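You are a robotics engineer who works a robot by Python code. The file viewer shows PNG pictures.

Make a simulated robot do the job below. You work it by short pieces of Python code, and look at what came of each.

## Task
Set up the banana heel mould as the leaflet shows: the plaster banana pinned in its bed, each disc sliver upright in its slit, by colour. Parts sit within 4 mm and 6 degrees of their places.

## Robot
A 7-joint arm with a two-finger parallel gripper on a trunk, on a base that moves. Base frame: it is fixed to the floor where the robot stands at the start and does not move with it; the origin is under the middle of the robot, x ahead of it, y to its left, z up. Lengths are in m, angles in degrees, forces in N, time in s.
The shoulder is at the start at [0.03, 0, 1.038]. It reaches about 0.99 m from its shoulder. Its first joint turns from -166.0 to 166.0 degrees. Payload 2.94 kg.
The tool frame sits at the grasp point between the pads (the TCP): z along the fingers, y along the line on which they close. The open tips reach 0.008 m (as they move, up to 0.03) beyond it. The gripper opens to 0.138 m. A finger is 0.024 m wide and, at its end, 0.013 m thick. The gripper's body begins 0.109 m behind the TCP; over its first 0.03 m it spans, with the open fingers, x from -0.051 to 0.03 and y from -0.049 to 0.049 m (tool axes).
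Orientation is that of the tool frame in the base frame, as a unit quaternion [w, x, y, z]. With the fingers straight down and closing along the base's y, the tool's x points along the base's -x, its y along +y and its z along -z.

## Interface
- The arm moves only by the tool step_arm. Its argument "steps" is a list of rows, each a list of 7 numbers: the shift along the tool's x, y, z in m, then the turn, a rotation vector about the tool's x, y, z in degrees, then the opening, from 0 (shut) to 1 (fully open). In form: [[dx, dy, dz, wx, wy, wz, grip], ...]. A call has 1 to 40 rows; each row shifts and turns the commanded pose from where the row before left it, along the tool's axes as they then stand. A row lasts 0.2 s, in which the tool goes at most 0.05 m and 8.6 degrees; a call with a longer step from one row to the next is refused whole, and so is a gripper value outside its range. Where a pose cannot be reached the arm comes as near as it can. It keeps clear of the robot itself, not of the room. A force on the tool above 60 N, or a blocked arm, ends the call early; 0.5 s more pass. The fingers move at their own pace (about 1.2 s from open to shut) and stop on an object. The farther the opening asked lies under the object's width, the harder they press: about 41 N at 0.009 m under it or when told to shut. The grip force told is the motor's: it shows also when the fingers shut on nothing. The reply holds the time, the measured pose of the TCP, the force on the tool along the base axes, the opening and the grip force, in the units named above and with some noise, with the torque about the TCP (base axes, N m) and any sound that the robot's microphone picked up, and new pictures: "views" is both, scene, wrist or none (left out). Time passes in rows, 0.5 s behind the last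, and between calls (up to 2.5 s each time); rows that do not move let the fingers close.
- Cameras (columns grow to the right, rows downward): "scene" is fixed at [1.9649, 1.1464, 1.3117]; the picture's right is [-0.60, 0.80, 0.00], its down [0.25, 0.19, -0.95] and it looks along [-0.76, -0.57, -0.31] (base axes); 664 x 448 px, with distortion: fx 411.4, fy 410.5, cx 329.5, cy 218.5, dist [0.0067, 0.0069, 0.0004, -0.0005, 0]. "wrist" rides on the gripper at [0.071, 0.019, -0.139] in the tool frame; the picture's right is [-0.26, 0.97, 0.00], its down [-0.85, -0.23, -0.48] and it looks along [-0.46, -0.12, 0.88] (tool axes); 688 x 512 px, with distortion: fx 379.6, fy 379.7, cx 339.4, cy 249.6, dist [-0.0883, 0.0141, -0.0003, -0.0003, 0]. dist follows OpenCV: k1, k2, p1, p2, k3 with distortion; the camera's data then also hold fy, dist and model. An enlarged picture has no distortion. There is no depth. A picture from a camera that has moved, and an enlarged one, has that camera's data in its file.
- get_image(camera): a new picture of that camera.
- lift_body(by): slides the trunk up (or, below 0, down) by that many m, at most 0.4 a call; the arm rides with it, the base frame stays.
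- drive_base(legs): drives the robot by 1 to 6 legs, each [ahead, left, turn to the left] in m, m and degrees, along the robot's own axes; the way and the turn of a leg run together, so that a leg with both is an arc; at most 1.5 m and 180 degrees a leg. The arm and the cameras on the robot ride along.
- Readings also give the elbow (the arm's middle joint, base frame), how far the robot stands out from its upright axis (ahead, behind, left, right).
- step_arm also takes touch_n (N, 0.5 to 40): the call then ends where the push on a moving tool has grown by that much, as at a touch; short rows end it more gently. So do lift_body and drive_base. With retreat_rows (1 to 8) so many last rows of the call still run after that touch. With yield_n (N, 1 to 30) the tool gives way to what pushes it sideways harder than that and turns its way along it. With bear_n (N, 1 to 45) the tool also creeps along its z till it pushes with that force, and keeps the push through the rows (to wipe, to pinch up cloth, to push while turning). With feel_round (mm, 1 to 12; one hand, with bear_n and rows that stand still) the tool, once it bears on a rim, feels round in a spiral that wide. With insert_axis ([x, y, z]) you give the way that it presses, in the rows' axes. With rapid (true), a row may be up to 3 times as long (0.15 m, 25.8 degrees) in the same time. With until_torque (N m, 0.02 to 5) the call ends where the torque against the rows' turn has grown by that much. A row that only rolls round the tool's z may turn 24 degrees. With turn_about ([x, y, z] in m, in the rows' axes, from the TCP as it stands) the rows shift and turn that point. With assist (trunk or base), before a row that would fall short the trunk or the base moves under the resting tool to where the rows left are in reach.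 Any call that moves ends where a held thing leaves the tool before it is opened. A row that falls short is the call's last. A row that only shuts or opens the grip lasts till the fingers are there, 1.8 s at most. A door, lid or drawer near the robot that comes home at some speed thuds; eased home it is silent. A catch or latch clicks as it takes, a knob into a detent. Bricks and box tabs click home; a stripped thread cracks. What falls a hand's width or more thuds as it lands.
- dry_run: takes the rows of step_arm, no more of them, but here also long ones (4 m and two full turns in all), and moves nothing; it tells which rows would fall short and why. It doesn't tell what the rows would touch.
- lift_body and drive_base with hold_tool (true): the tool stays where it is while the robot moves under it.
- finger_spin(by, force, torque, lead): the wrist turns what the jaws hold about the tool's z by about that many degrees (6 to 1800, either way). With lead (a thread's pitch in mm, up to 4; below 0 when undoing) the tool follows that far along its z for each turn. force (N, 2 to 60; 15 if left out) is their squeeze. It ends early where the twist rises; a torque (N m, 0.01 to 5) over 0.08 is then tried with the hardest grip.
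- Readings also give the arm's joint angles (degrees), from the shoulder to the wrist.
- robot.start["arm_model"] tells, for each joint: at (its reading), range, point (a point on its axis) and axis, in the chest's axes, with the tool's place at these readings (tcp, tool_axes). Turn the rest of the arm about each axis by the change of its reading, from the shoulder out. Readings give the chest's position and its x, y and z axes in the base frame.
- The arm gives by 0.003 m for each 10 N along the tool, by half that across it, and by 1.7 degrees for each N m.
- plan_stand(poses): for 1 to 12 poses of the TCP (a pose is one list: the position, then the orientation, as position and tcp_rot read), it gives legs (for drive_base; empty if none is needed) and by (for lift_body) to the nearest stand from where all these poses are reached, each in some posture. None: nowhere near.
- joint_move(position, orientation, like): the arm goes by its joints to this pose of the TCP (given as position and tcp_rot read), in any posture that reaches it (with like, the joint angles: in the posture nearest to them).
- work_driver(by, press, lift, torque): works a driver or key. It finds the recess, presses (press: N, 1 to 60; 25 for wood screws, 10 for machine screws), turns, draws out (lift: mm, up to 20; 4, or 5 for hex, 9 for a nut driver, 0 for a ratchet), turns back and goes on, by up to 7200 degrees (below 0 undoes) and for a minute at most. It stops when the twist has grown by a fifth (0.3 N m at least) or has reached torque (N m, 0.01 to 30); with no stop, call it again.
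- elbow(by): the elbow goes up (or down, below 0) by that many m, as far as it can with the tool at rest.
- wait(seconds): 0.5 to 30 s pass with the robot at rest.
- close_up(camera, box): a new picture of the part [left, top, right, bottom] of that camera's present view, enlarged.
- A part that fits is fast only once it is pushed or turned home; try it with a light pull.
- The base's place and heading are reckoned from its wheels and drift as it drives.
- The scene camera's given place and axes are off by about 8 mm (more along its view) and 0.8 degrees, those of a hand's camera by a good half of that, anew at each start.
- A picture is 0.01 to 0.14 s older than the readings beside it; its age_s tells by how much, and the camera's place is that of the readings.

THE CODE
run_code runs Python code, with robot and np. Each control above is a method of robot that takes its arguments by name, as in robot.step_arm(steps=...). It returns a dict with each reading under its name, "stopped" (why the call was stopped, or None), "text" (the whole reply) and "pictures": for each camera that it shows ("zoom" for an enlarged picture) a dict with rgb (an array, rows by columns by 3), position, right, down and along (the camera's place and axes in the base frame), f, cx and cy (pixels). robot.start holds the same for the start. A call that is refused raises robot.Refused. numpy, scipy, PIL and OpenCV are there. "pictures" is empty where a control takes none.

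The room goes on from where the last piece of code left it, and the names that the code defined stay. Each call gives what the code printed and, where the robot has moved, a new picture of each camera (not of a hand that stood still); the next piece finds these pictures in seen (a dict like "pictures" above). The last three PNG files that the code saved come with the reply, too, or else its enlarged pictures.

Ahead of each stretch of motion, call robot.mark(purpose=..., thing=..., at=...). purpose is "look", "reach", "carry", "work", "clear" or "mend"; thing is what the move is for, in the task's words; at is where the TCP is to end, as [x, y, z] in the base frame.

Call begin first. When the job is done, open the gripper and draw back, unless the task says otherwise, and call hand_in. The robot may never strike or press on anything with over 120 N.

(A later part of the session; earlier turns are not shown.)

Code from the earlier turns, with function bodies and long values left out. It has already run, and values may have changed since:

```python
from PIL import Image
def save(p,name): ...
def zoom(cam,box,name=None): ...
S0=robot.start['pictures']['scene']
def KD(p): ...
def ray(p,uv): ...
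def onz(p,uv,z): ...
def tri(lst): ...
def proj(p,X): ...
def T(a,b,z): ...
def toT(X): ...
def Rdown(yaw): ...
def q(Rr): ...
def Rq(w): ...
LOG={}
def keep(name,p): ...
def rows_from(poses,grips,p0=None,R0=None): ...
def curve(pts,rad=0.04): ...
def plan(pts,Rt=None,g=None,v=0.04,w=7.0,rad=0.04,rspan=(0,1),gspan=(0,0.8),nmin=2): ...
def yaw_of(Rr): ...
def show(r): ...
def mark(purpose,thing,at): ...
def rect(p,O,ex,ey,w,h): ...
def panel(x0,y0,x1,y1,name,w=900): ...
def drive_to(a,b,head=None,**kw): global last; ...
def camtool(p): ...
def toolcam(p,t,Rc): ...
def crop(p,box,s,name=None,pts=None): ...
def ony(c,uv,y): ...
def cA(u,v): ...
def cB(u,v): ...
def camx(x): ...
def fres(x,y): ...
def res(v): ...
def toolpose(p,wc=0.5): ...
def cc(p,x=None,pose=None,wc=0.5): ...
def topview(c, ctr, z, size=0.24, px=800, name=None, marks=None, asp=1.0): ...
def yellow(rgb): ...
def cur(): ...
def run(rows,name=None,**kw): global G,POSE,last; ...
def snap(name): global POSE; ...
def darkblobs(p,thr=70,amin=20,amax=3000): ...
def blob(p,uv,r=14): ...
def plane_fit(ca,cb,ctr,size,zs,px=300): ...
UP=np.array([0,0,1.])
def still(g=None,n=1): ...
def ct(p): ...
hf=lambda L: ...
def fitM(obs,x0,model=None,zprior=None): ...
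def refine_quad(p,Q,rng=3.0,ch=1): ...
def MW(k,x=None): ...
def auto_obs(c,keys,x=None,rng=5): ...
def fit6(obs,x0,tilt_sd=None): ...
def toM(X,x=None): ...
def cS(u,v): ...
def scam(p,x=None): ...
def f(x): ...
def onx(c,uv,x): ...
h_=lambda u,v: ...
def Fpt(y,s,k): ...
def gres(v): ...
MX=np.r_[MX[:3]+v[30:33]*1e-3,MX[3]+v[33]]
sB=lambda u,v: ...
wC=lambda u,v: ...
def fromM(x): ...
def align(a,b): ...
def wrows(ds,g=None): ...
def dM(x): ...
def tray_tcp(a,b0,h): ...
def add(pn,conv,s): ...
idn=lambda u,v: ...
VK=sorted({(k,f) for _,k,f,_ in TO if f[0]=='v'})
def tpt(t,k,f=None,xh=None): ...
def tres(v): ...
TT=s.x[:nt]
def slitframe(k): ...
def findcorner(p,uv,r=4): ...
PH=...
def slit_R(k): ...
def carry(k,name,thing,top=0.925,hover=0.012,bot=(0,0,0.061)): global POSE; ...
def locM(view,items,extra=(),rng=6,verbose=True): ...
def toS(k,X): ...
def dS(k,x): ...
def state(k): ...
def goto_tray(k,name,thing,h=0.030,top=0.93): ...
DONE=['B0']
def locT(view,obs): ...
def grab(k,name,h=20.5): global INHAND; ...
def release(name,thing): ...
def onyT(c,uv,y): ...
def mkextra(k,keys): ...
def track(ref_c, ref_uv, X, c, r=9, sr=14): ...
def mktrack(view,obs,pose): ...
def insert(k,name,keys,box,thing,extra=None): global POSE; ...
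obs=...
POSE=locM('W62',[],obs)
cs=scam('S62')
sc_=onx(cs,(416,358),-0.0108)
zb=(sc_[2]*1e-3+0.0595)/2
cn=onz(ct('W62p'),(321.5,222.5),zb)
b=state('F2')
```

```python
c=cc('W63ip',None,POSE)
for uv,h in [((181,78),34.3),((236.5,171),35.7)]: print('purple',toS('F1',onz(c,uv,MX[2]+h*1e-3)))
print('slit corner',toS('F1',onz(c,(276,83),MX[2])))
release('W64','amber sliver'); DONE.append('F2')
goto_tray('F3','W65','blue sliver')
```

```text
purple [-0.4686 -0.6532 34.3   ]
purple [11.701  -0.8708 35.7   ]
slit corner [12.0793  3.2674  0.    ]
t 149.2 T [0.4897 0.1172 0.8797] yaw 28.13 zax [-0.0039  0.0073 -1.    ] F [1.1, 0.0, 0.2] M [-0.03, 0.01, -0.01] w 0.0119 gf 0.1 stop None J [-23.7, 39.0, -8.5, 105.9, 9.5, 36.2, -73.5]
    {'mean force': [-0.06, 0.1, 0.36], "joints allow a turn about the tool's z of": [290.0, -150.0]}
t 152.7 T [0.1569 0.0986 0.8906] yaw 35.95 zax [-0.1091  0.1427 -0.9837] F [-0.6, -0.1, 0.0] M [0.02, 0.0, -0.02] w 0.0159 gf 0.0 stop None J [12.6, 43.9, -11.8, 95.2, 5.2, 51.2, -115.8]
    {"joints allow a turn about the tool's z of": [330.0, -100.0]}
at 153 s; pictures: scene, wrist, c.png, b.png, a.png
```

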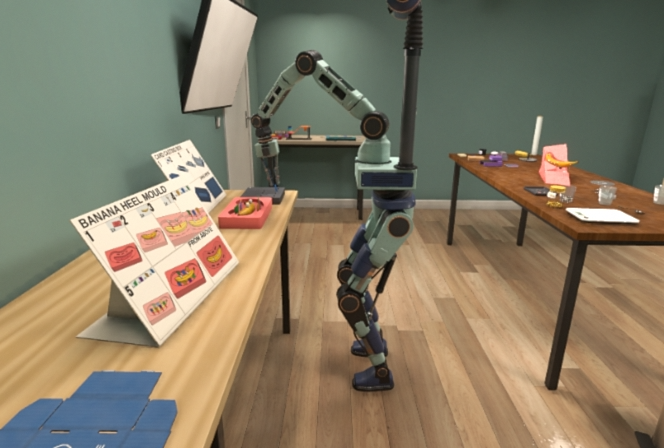

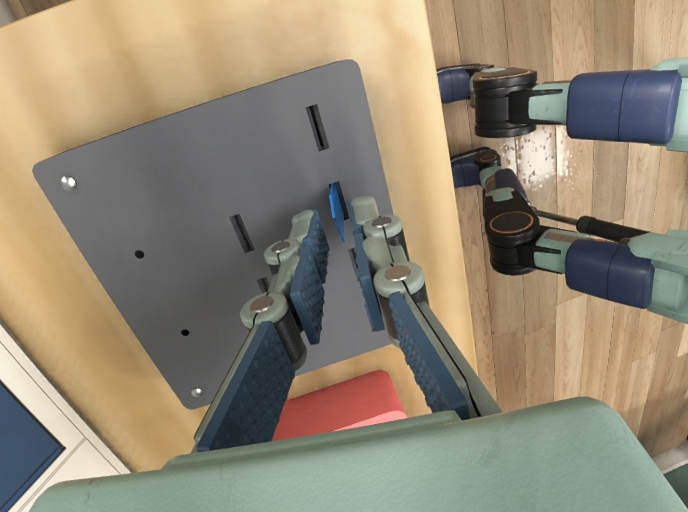

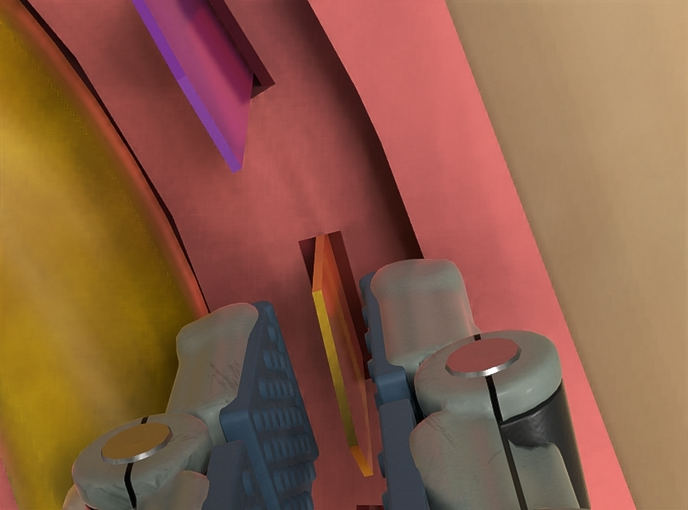

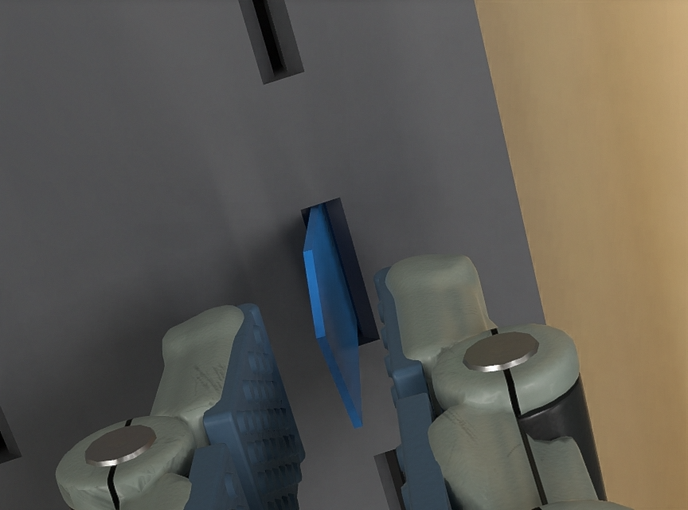

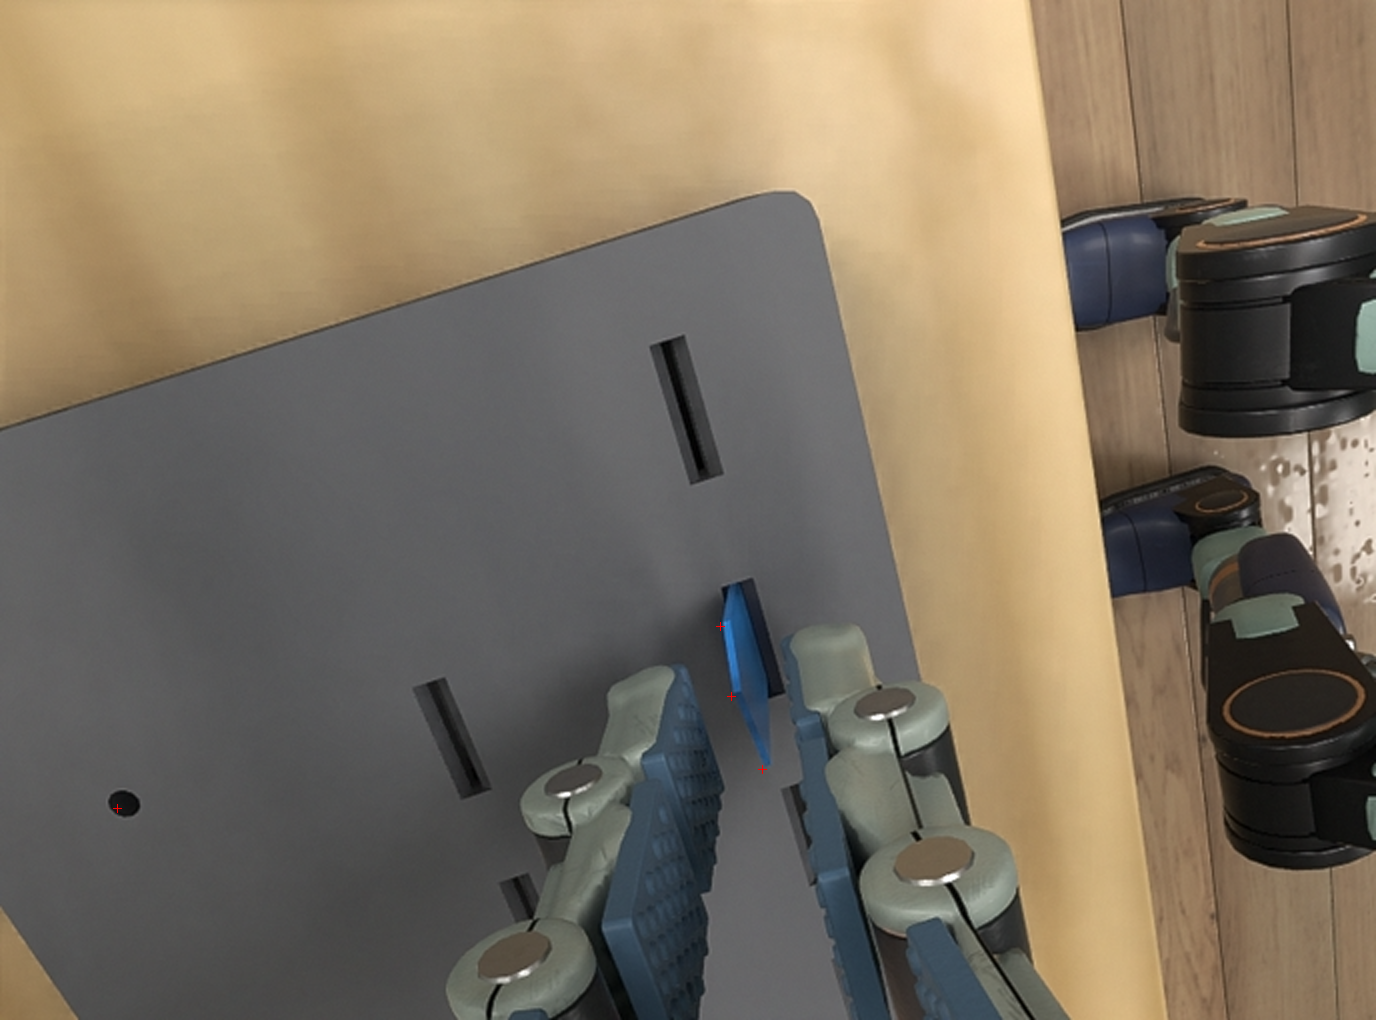

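```python
POSE=locT('W65',[('W65p',tpt(TT,'F3',f),uv) for f,uv in [('c0',(301,209.5)),('c1',(339.5,197)),('c2',(379,339.5)),('v0',(308.5,251)),('v2',(358.5,427))]]+[('W65t',PH[0],h_(124,803)),('W65t',tpt(TT,'B1','c1'),h_(444,677)),('W65t',tpt(TT,'B1','c2'),h_(492,790)),('W65t',tpt(TT,'F0','c1'),h_(684,334)),('W65p',tpt(TT,'F0','c2'),(304,71.5))])
grab('F3','W66',20)
carry('F3','W67','blue sliver',top=0.948,hover=0.011,bot=(-0.0004,0,0.0585))
keep('W67p',zoom('wrist',[250,130,430,264],'a.png')); keep('W67m',zoom('wrist',[80,0,440,268],'c.png'))
keep('S67',zoom('scene',[218,182,274,220],'b.png'));
```

```text
locT [ 0.981  -0.7945  0.1204  0.0261 -0.0025  0.0187] rms 0.76
to go [ 0.9121 -0.0498 10.5114]
t 154.5 T [0.1554 0.0973 0.8801] yaw 35.95 zax [-0.1091  0.1427 -0.9837] F [0.3, 0.1, 0.0] M [-0.06, -0.05, 0.03] w 0.0013 gf 36.1 stop None J [13.0, 44.7, -11.5, 95.6, 5.2, 49.8, -116.0]
    {'mean force': [0.33, -0.3, 0.02], "joints allow a turn about the tool's z of": [330.0, -100.0]}
t 159.1 T [0.5343 0.1291 0.9007] yaw 12.29 zax [ 0.0033  0.0064 -1.    ] F [0.1, 1.1, 1.4] M [-0.03, 0.0, -0.02] w 0.0013 gf 36.7 stop None J [-30.0, 39.6, -11.2, 100.4, 11.3, 41.2, -54.1]
    {"joints allow a turn about the tool's z of": [260.0, -170.0]}
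at 159 s; pictures: scene, wrist, a.png, c.png, b.png
```

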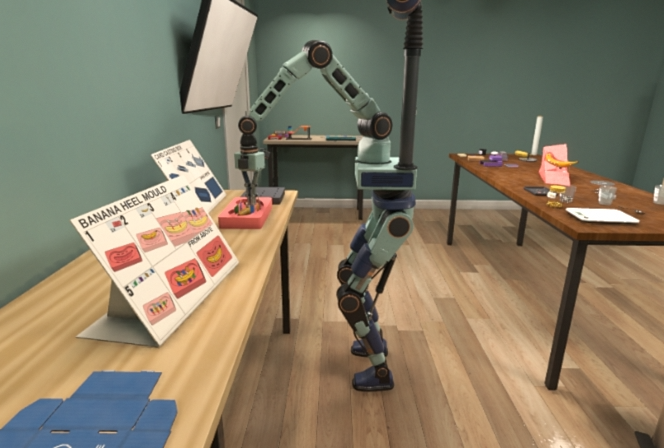

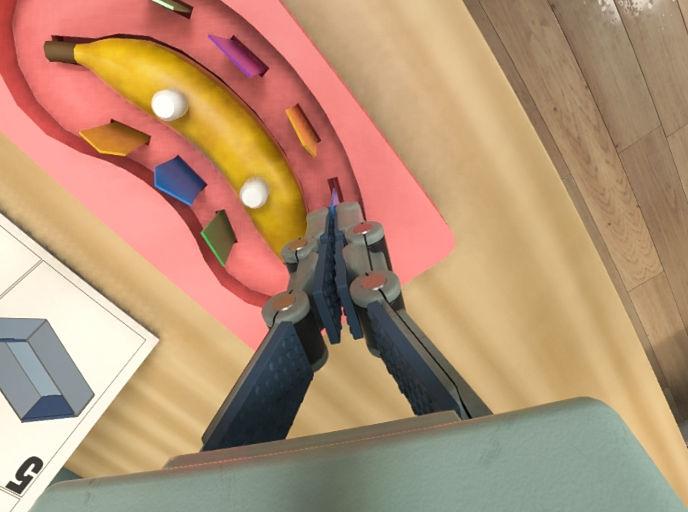

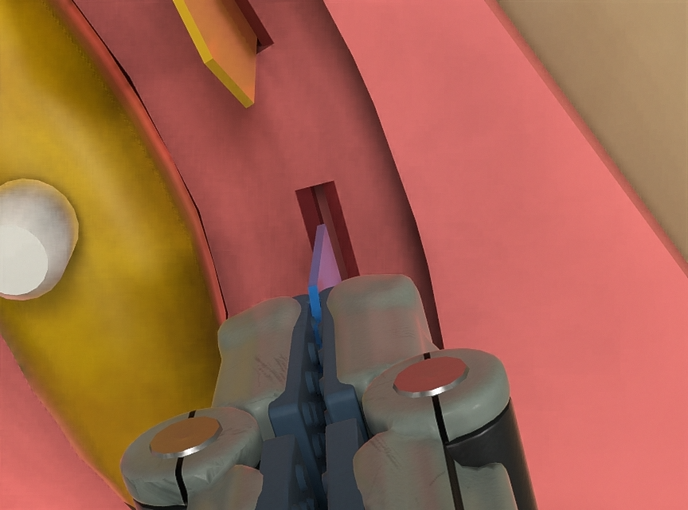

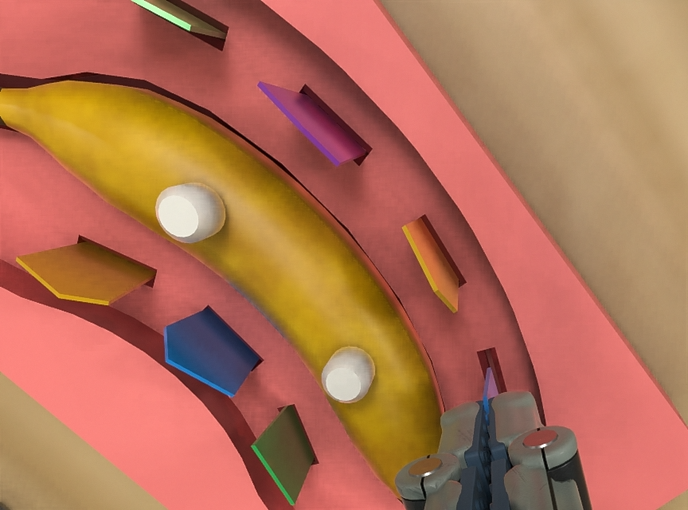

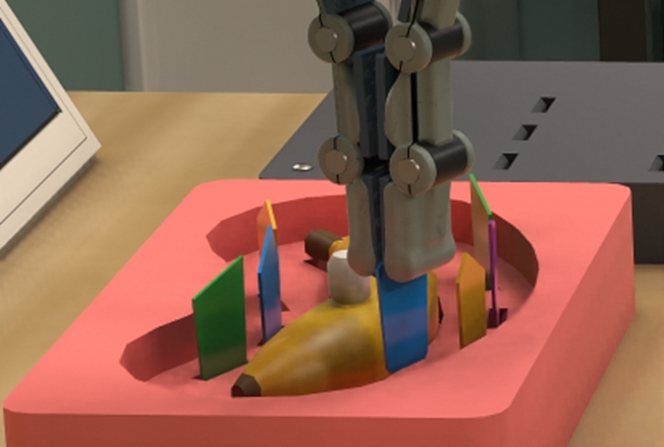

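```python
obs=[('W67p','F3',[0,1],[(294.5,190),(333,180.5)]),('W67p','F2',[2],[(274,43)]),('W67m','F0',[2],[(229.5,29)]),('W67m','F1',[1,2],[(305,83),(372.5,149.5)]),('W67m','B0',[1,2],[(79,234.5),(157.5,270)]),('W67m','B1',[2],[(264.5,358.5)]),('W67m','B2',[2],[(319,461.5)])]
POSE=locM('W67',[],obs); p,Rr=POSE
cs=scam('S67'); sc_=onx(cs,(388,373),-0.0108); print('scene corner',sc_)
zb=(sc_[2]*1e-3+0.0585)/2
cn=onz(ct('W67p'),(321.5,225),zb); print(cn*1e3)
bot=np.array([cn[0]-0.0108,cn[1],zb]); b=state('F3')
if np.abs(b[:2]).max()<3:
    print(insert('F3','W68',[],[70,0,430,268],'blue sliver',mktrack('W67',obs,POSE)))
keep('S68',zoom('scene',[218,182,274,220],'b.png'));
```

```text
loc [-0.2126  0.1989  1.1991  0.0069 -0.0941  0.0187] rms 1.23 max 3.5
scene corner [-10.8     -0.4549  60.5382]
[ 9.6618  0.1781 59.5191]
F3 bottom [ 1.2955  0.594  12.2821] tips [ 1.1497  0.2287 42.7992] yaw err 0.20
F3 bottom [ 1.2955  0.594  12.2821] tips [ 1.1497  0.2287 42.7992] yaw err 0.20
t 160.1 T [0.5335 0.1301 0.8897] yaw 12.40 zax [ 0.0033  0.0064 -1.    ] F [0.6, -0.4, -0.9] M [-0.03, -0.01, -0.01] w 0.0013 gf 36.7 stop None J [-29.5, 40.7, -10.8, 100.6, 11.5, 39.9, -54.5]
    {"joints allow a turn about the tool's z of": [260.0, -170.0]}
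track [0.99, 0.98, 0.98, 0.99, 0.97, 0.98, 0.99, 0.99, 0.99, 0.99]
loc [-0.6483  0.7506  2.0238  0.0133 -0.0983 -0.0243] rms 1.36 max 3.3
F3 bottom [-0.034  -0.1492  1.46  ] tips [-0.2005 -0.4995 31.9771] yaw err 0.23
t 162.0 T [0.5347 0.1283 0.8787] yaw 12.29 zax [ 0.0033  0.0064 -1.    ] F [0.1, -0.1, 2.7] M [0.0, 0.02, 0.01] w 0.0013 gf 36.4 stop None J [-29.3, 41.9, -10.4, 100.5, 11.7, 38.7, -54.6]
    {'mean force': [-0.26, 0.13, 2.88], "joints allow a turn about the tool's z of": [260.0, -170.0]}
track [0.99, 0.99, 0.96, 0.99, 0.98, 0.99, 0.99, 0.99, 0.99, 0.99]
loc [-0.6905 -0.2275  1.931  -0.0143 -0.0723  0.0917] rms 1.34 max 3.5
F3 bottom [-0.1947 -0.1347 -9.0976] tips [-0.3375 -0.4677 21.4199] yaw err 0.20
True
at 162 s; pictures: scene, wrist, c.png, a.png, b.png
```

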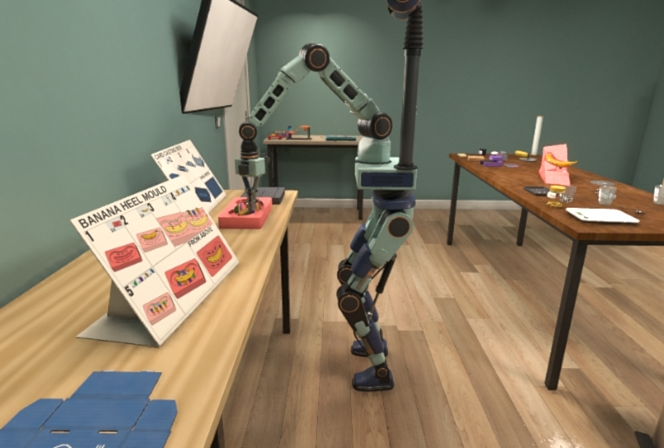

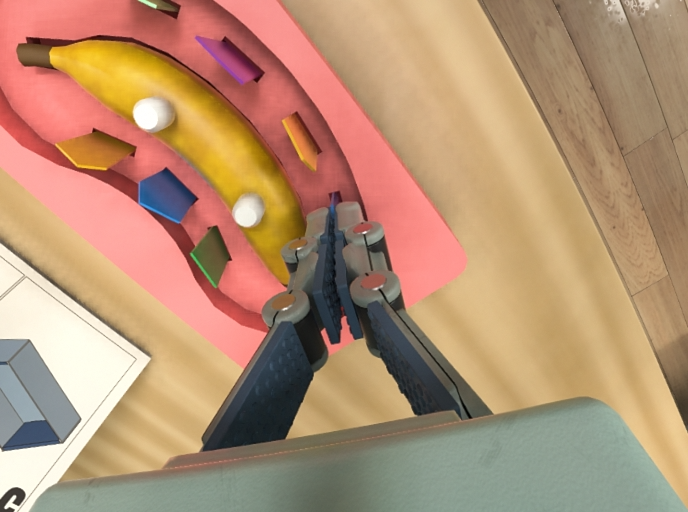

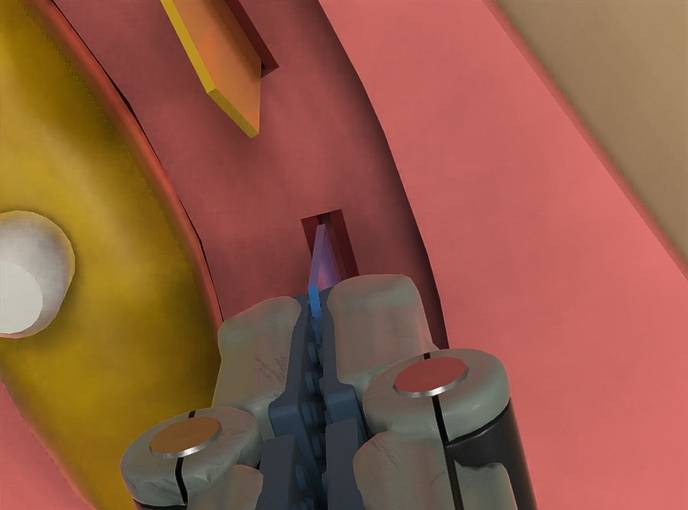

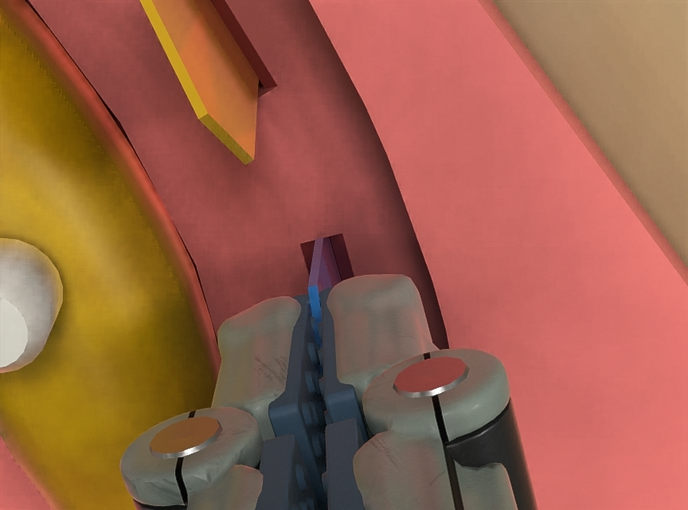

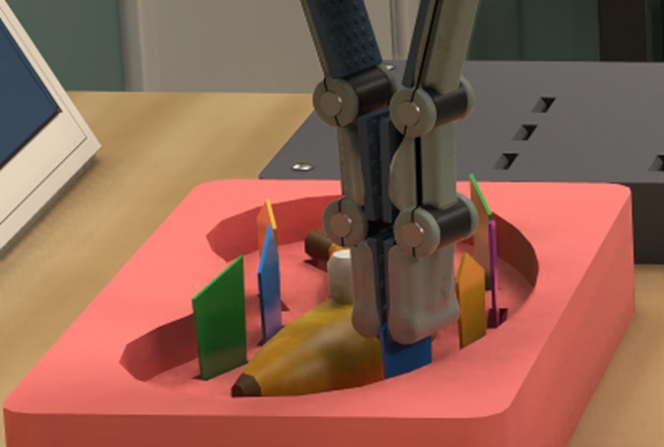

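```python
release('W69','blue sliver'); DONE.append('F3')
p,Rr=cur(); tg=T(0.44,0.12,1.02)
mark('clear','banana heel mould',tg)
rows=plan([p+0.08*UP,tg],Rdown(25),g=1.0,gspan=(0.4,1),v=0.03,rad=0.035,rspan=(0.35,1))
run(rows+still(1.0,2),'W70')
keep('W70m',zoom('wrist',[140,20,520,302])); crop(LOG['W70m'],[0,0,688,510],2,'a.png')
keep('S70',zoom('scene',[218,186,274,224])); crop(LOG['S70'],[0,0,664,447],2,'b.png');
```

```text
t 163.1 T [0.5348 0.1282 0.8787] yaw 12.29 zax [ 0.0033  0.0064 -1.    ] F [-0.3, -0.1, -1.2] M [0.03, 0.01, -0.02] w 0.0121 gf 0.2 stop None J [-29.3, 41.9, -10.4, 100.6, 11.7, 38.7, -54.6]
    {'mean force': [0.17, 0.19, 0.22], "joints allow a turn about the tool's z of": [260.0, -170.0]}
t 165.5 T [0.4401 0.1207 1.0218] yaw 24.96 zax [-0.0059 -0.0013 -1.    ] F [0.6, -0.2, -0.5] M [-0.02, 0.02, 0.0] w 0.1374 gf 0.2 stop None J [-21.5, 23.6, -12.5, 103.9, 5.9, 53.4, -73.0]
    {'mean force': [0.11, 0.49, 0.08], "joints allow a turn about the tool's z of": [290.0, -150.0]}
at 165 s; pictures: scene, wrist, c.png, a.png, b.png
```

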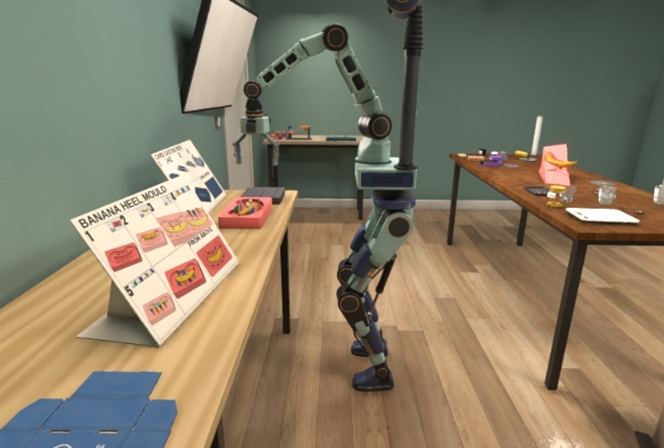

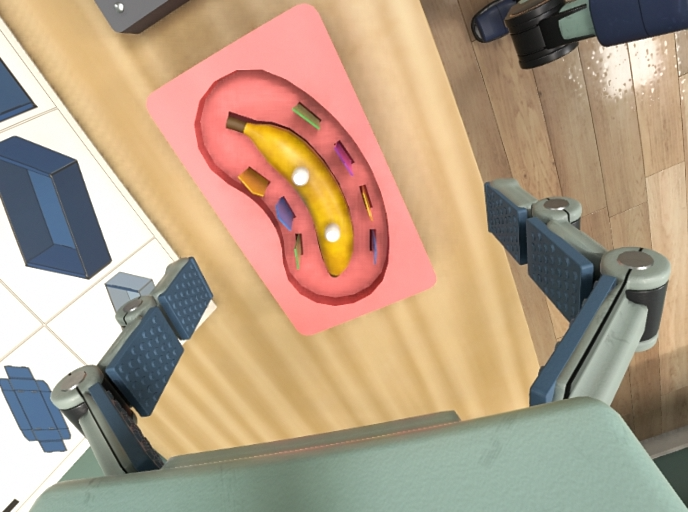

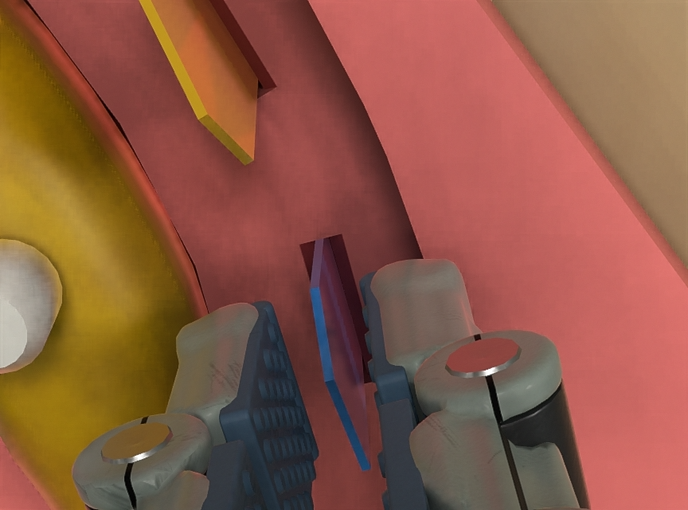

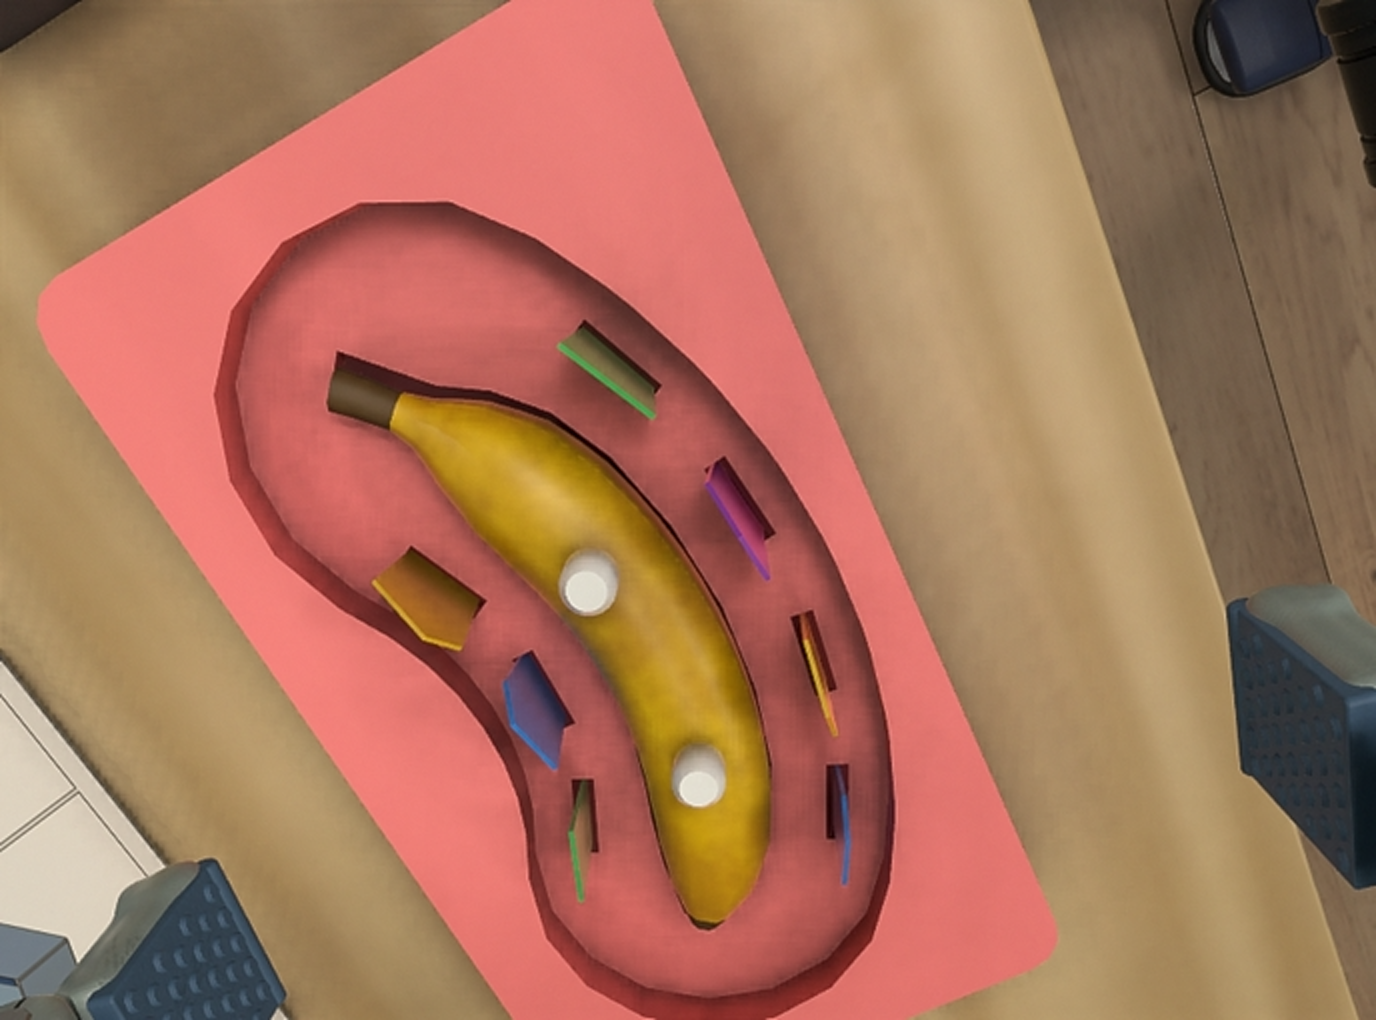

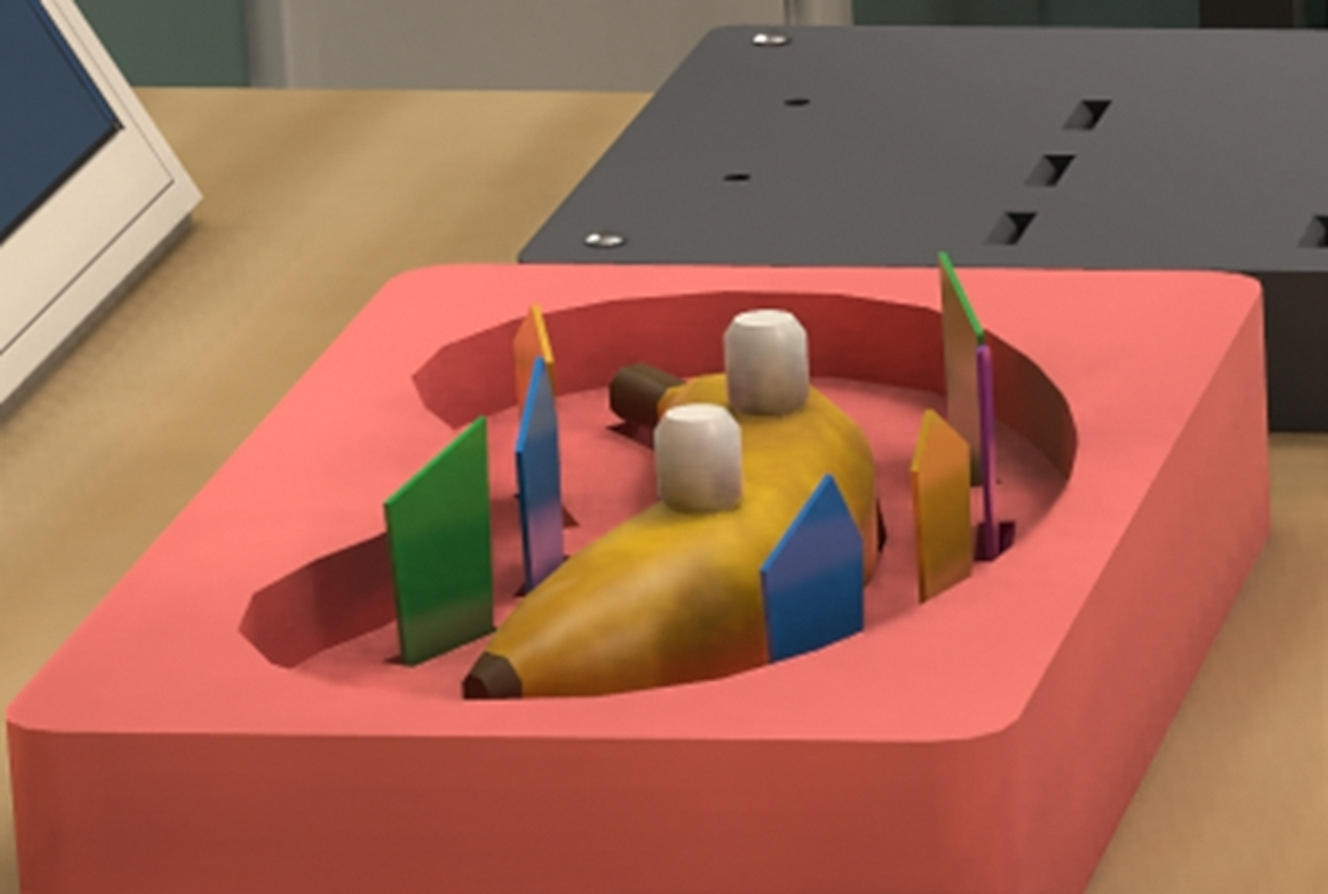

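```python
obs=[('W70m','stem',[0],[h_(336,351)]),('W70m','F0',[1,2],hf([(584,320),(662,385)])),('W70m','F1',[1,2],hf([(724,456),(775,533)])),('W70m','F2',[0,1,2],hf([(791,617),(813,610),(836,688)])),('W70m','F3',[0,1,3],hf([(827,765),(849,764),(827,838)])),('W70m','B0',[2],[h_(486,601)]),('W70m','B1',[1,2],hf([(531,651),(575,720)])),('W70m','B2',[0,1,2],hf([(572,779),(593,779),(599,852)]))]
PF=locM('W70',[],obs); c=cc('W70m',None,PF); cs=scam('S70')
for k,f,a,b in [('B0','v1',(424,640),(535,306)),('B1','v1',(511,722),(540,359)),('B1','v2',(555,769),(519,454)),('B2','v0',(572,833),(483,417)),('B2','v2',(581,901),(388,504)),('F0','v0',(560,345),(943,253)),('F1','v2',(767,579),(984,350)),('F2','v2',(835,736),(915,471)),('F3','v2',(845,884),(764,572)),('F3','v1',(849,838),(829,476))]:
    X,e=tri([(c,h_(*a)),(cs,h_(*b))]); v_=toS(k,X); m=10+2*VK.index((k,f)); nom=TT[m:m+2]
    print(k,f,np.round(v_,1),'nominal x,h',np.round(nom,1),'lean %.1f deg'%np.degrees(np.arctan2(v_[1],v_[2]+9)),'res %.1f'%(e[0]*1e3))
for a,b in [((586,592),(764,317)),((697,788),(697,412))]: print('pin top',np.round(toM(tri([(c,h_(*a)),(cs,h_(*b))])[0])*1e3,1))
print('banana tip',toM(tri([(c,h_(708,928)),(cs,h_(478,690))])[0])*1e3)
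d=np.abs(seen['scene']['rgb'].astype(int)-S0['rgb']).sum(2); Image.fromarray(np.clip(d*2,0,255).astype(np.uint8)).save('b.png')
topview(c,(0.467,0.154),MX[2]+0.01,0.28,900,'a.png',None,0.65);
```

```text
loc [ 0.5881  0.0127 -1.1004  0.025  -0.051  -0.0784] rms 0.74 max 3.0
B0 v1 [ 3.6 -0.8 37.6] nominal x,h [ 4.4 37.7] lean -1.0 deg res 0.1
B1 v1 [-7.1 -0.6 36.1] nominal x,h [-5.6 37. ] lean -0.8 deg res 0.0
B1 v2 [13.  -0.6 25.3] nominal x,h [13.5 25.7] lean -1.0 deg res 0.1
B2 v0 [-13.2   0.6  35.8] nominal x,h [-12.9  35.9] lean 0.8 deg res 0.0
B2 v2 [12.4  0.4 27.5] nominal x,h [13.5 27.6] lean 0.7 deg res 0.1
F0 v0 [-12.8   0.6  35.8] nominal x,h [-13.   35.7] lean 0.7 deg res 0.1
F1 v2 [11.1 -0.2 37. ] nominal x,h [12.1 36.1] lean -0.2 deg res 0.3
F2 v2 [12.5  0.  29.5] nominal x,h [12.5 30.5] lean 0.0 deg res 0.1
F3 v2 [13.  -0.  25.3] nominal x,h [13.4 25.7] lean -0.1 deg res 0.0
F3 v1 [-7.  -0.2 36. ] nominal x,h [-6.1 36.7] lean -0.3 deg res 0.4
pin top [-28.5  -0.4  37.9]
pin top [29.6 -0.  37.6]
banana tip [ 85.7059 -25.3331   6.8492]
at 165 s; pictures: b.png, a.png
```

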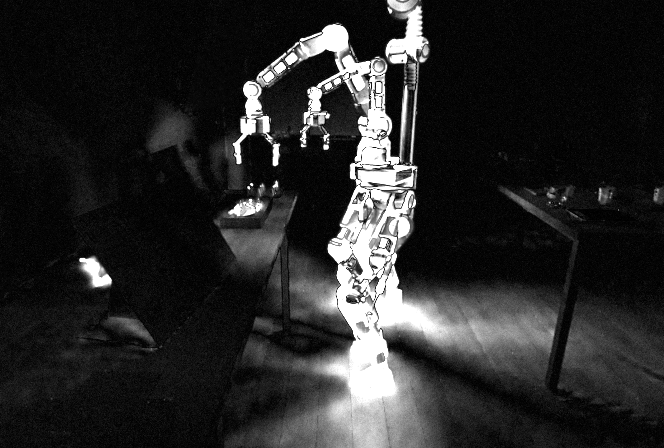

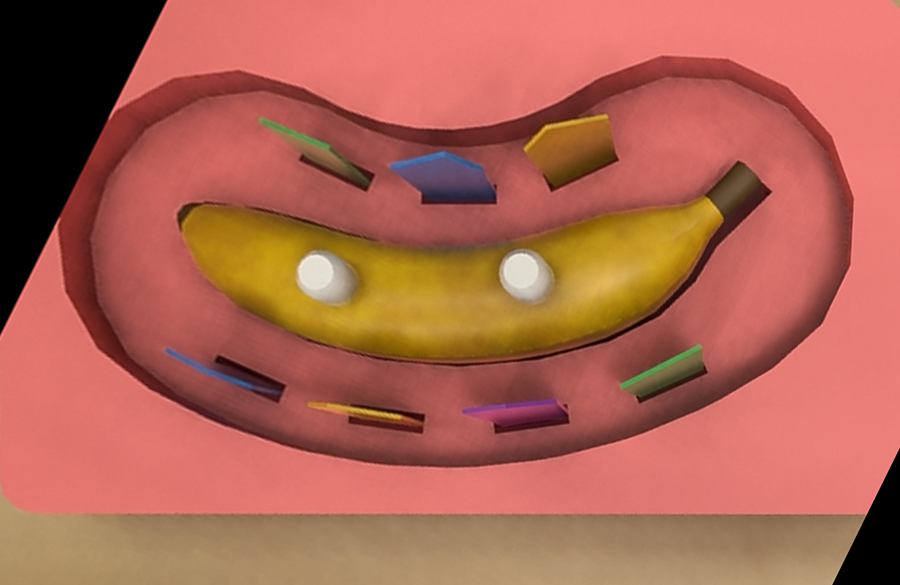

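Request:
hand_in()

```text
Handed in.
```

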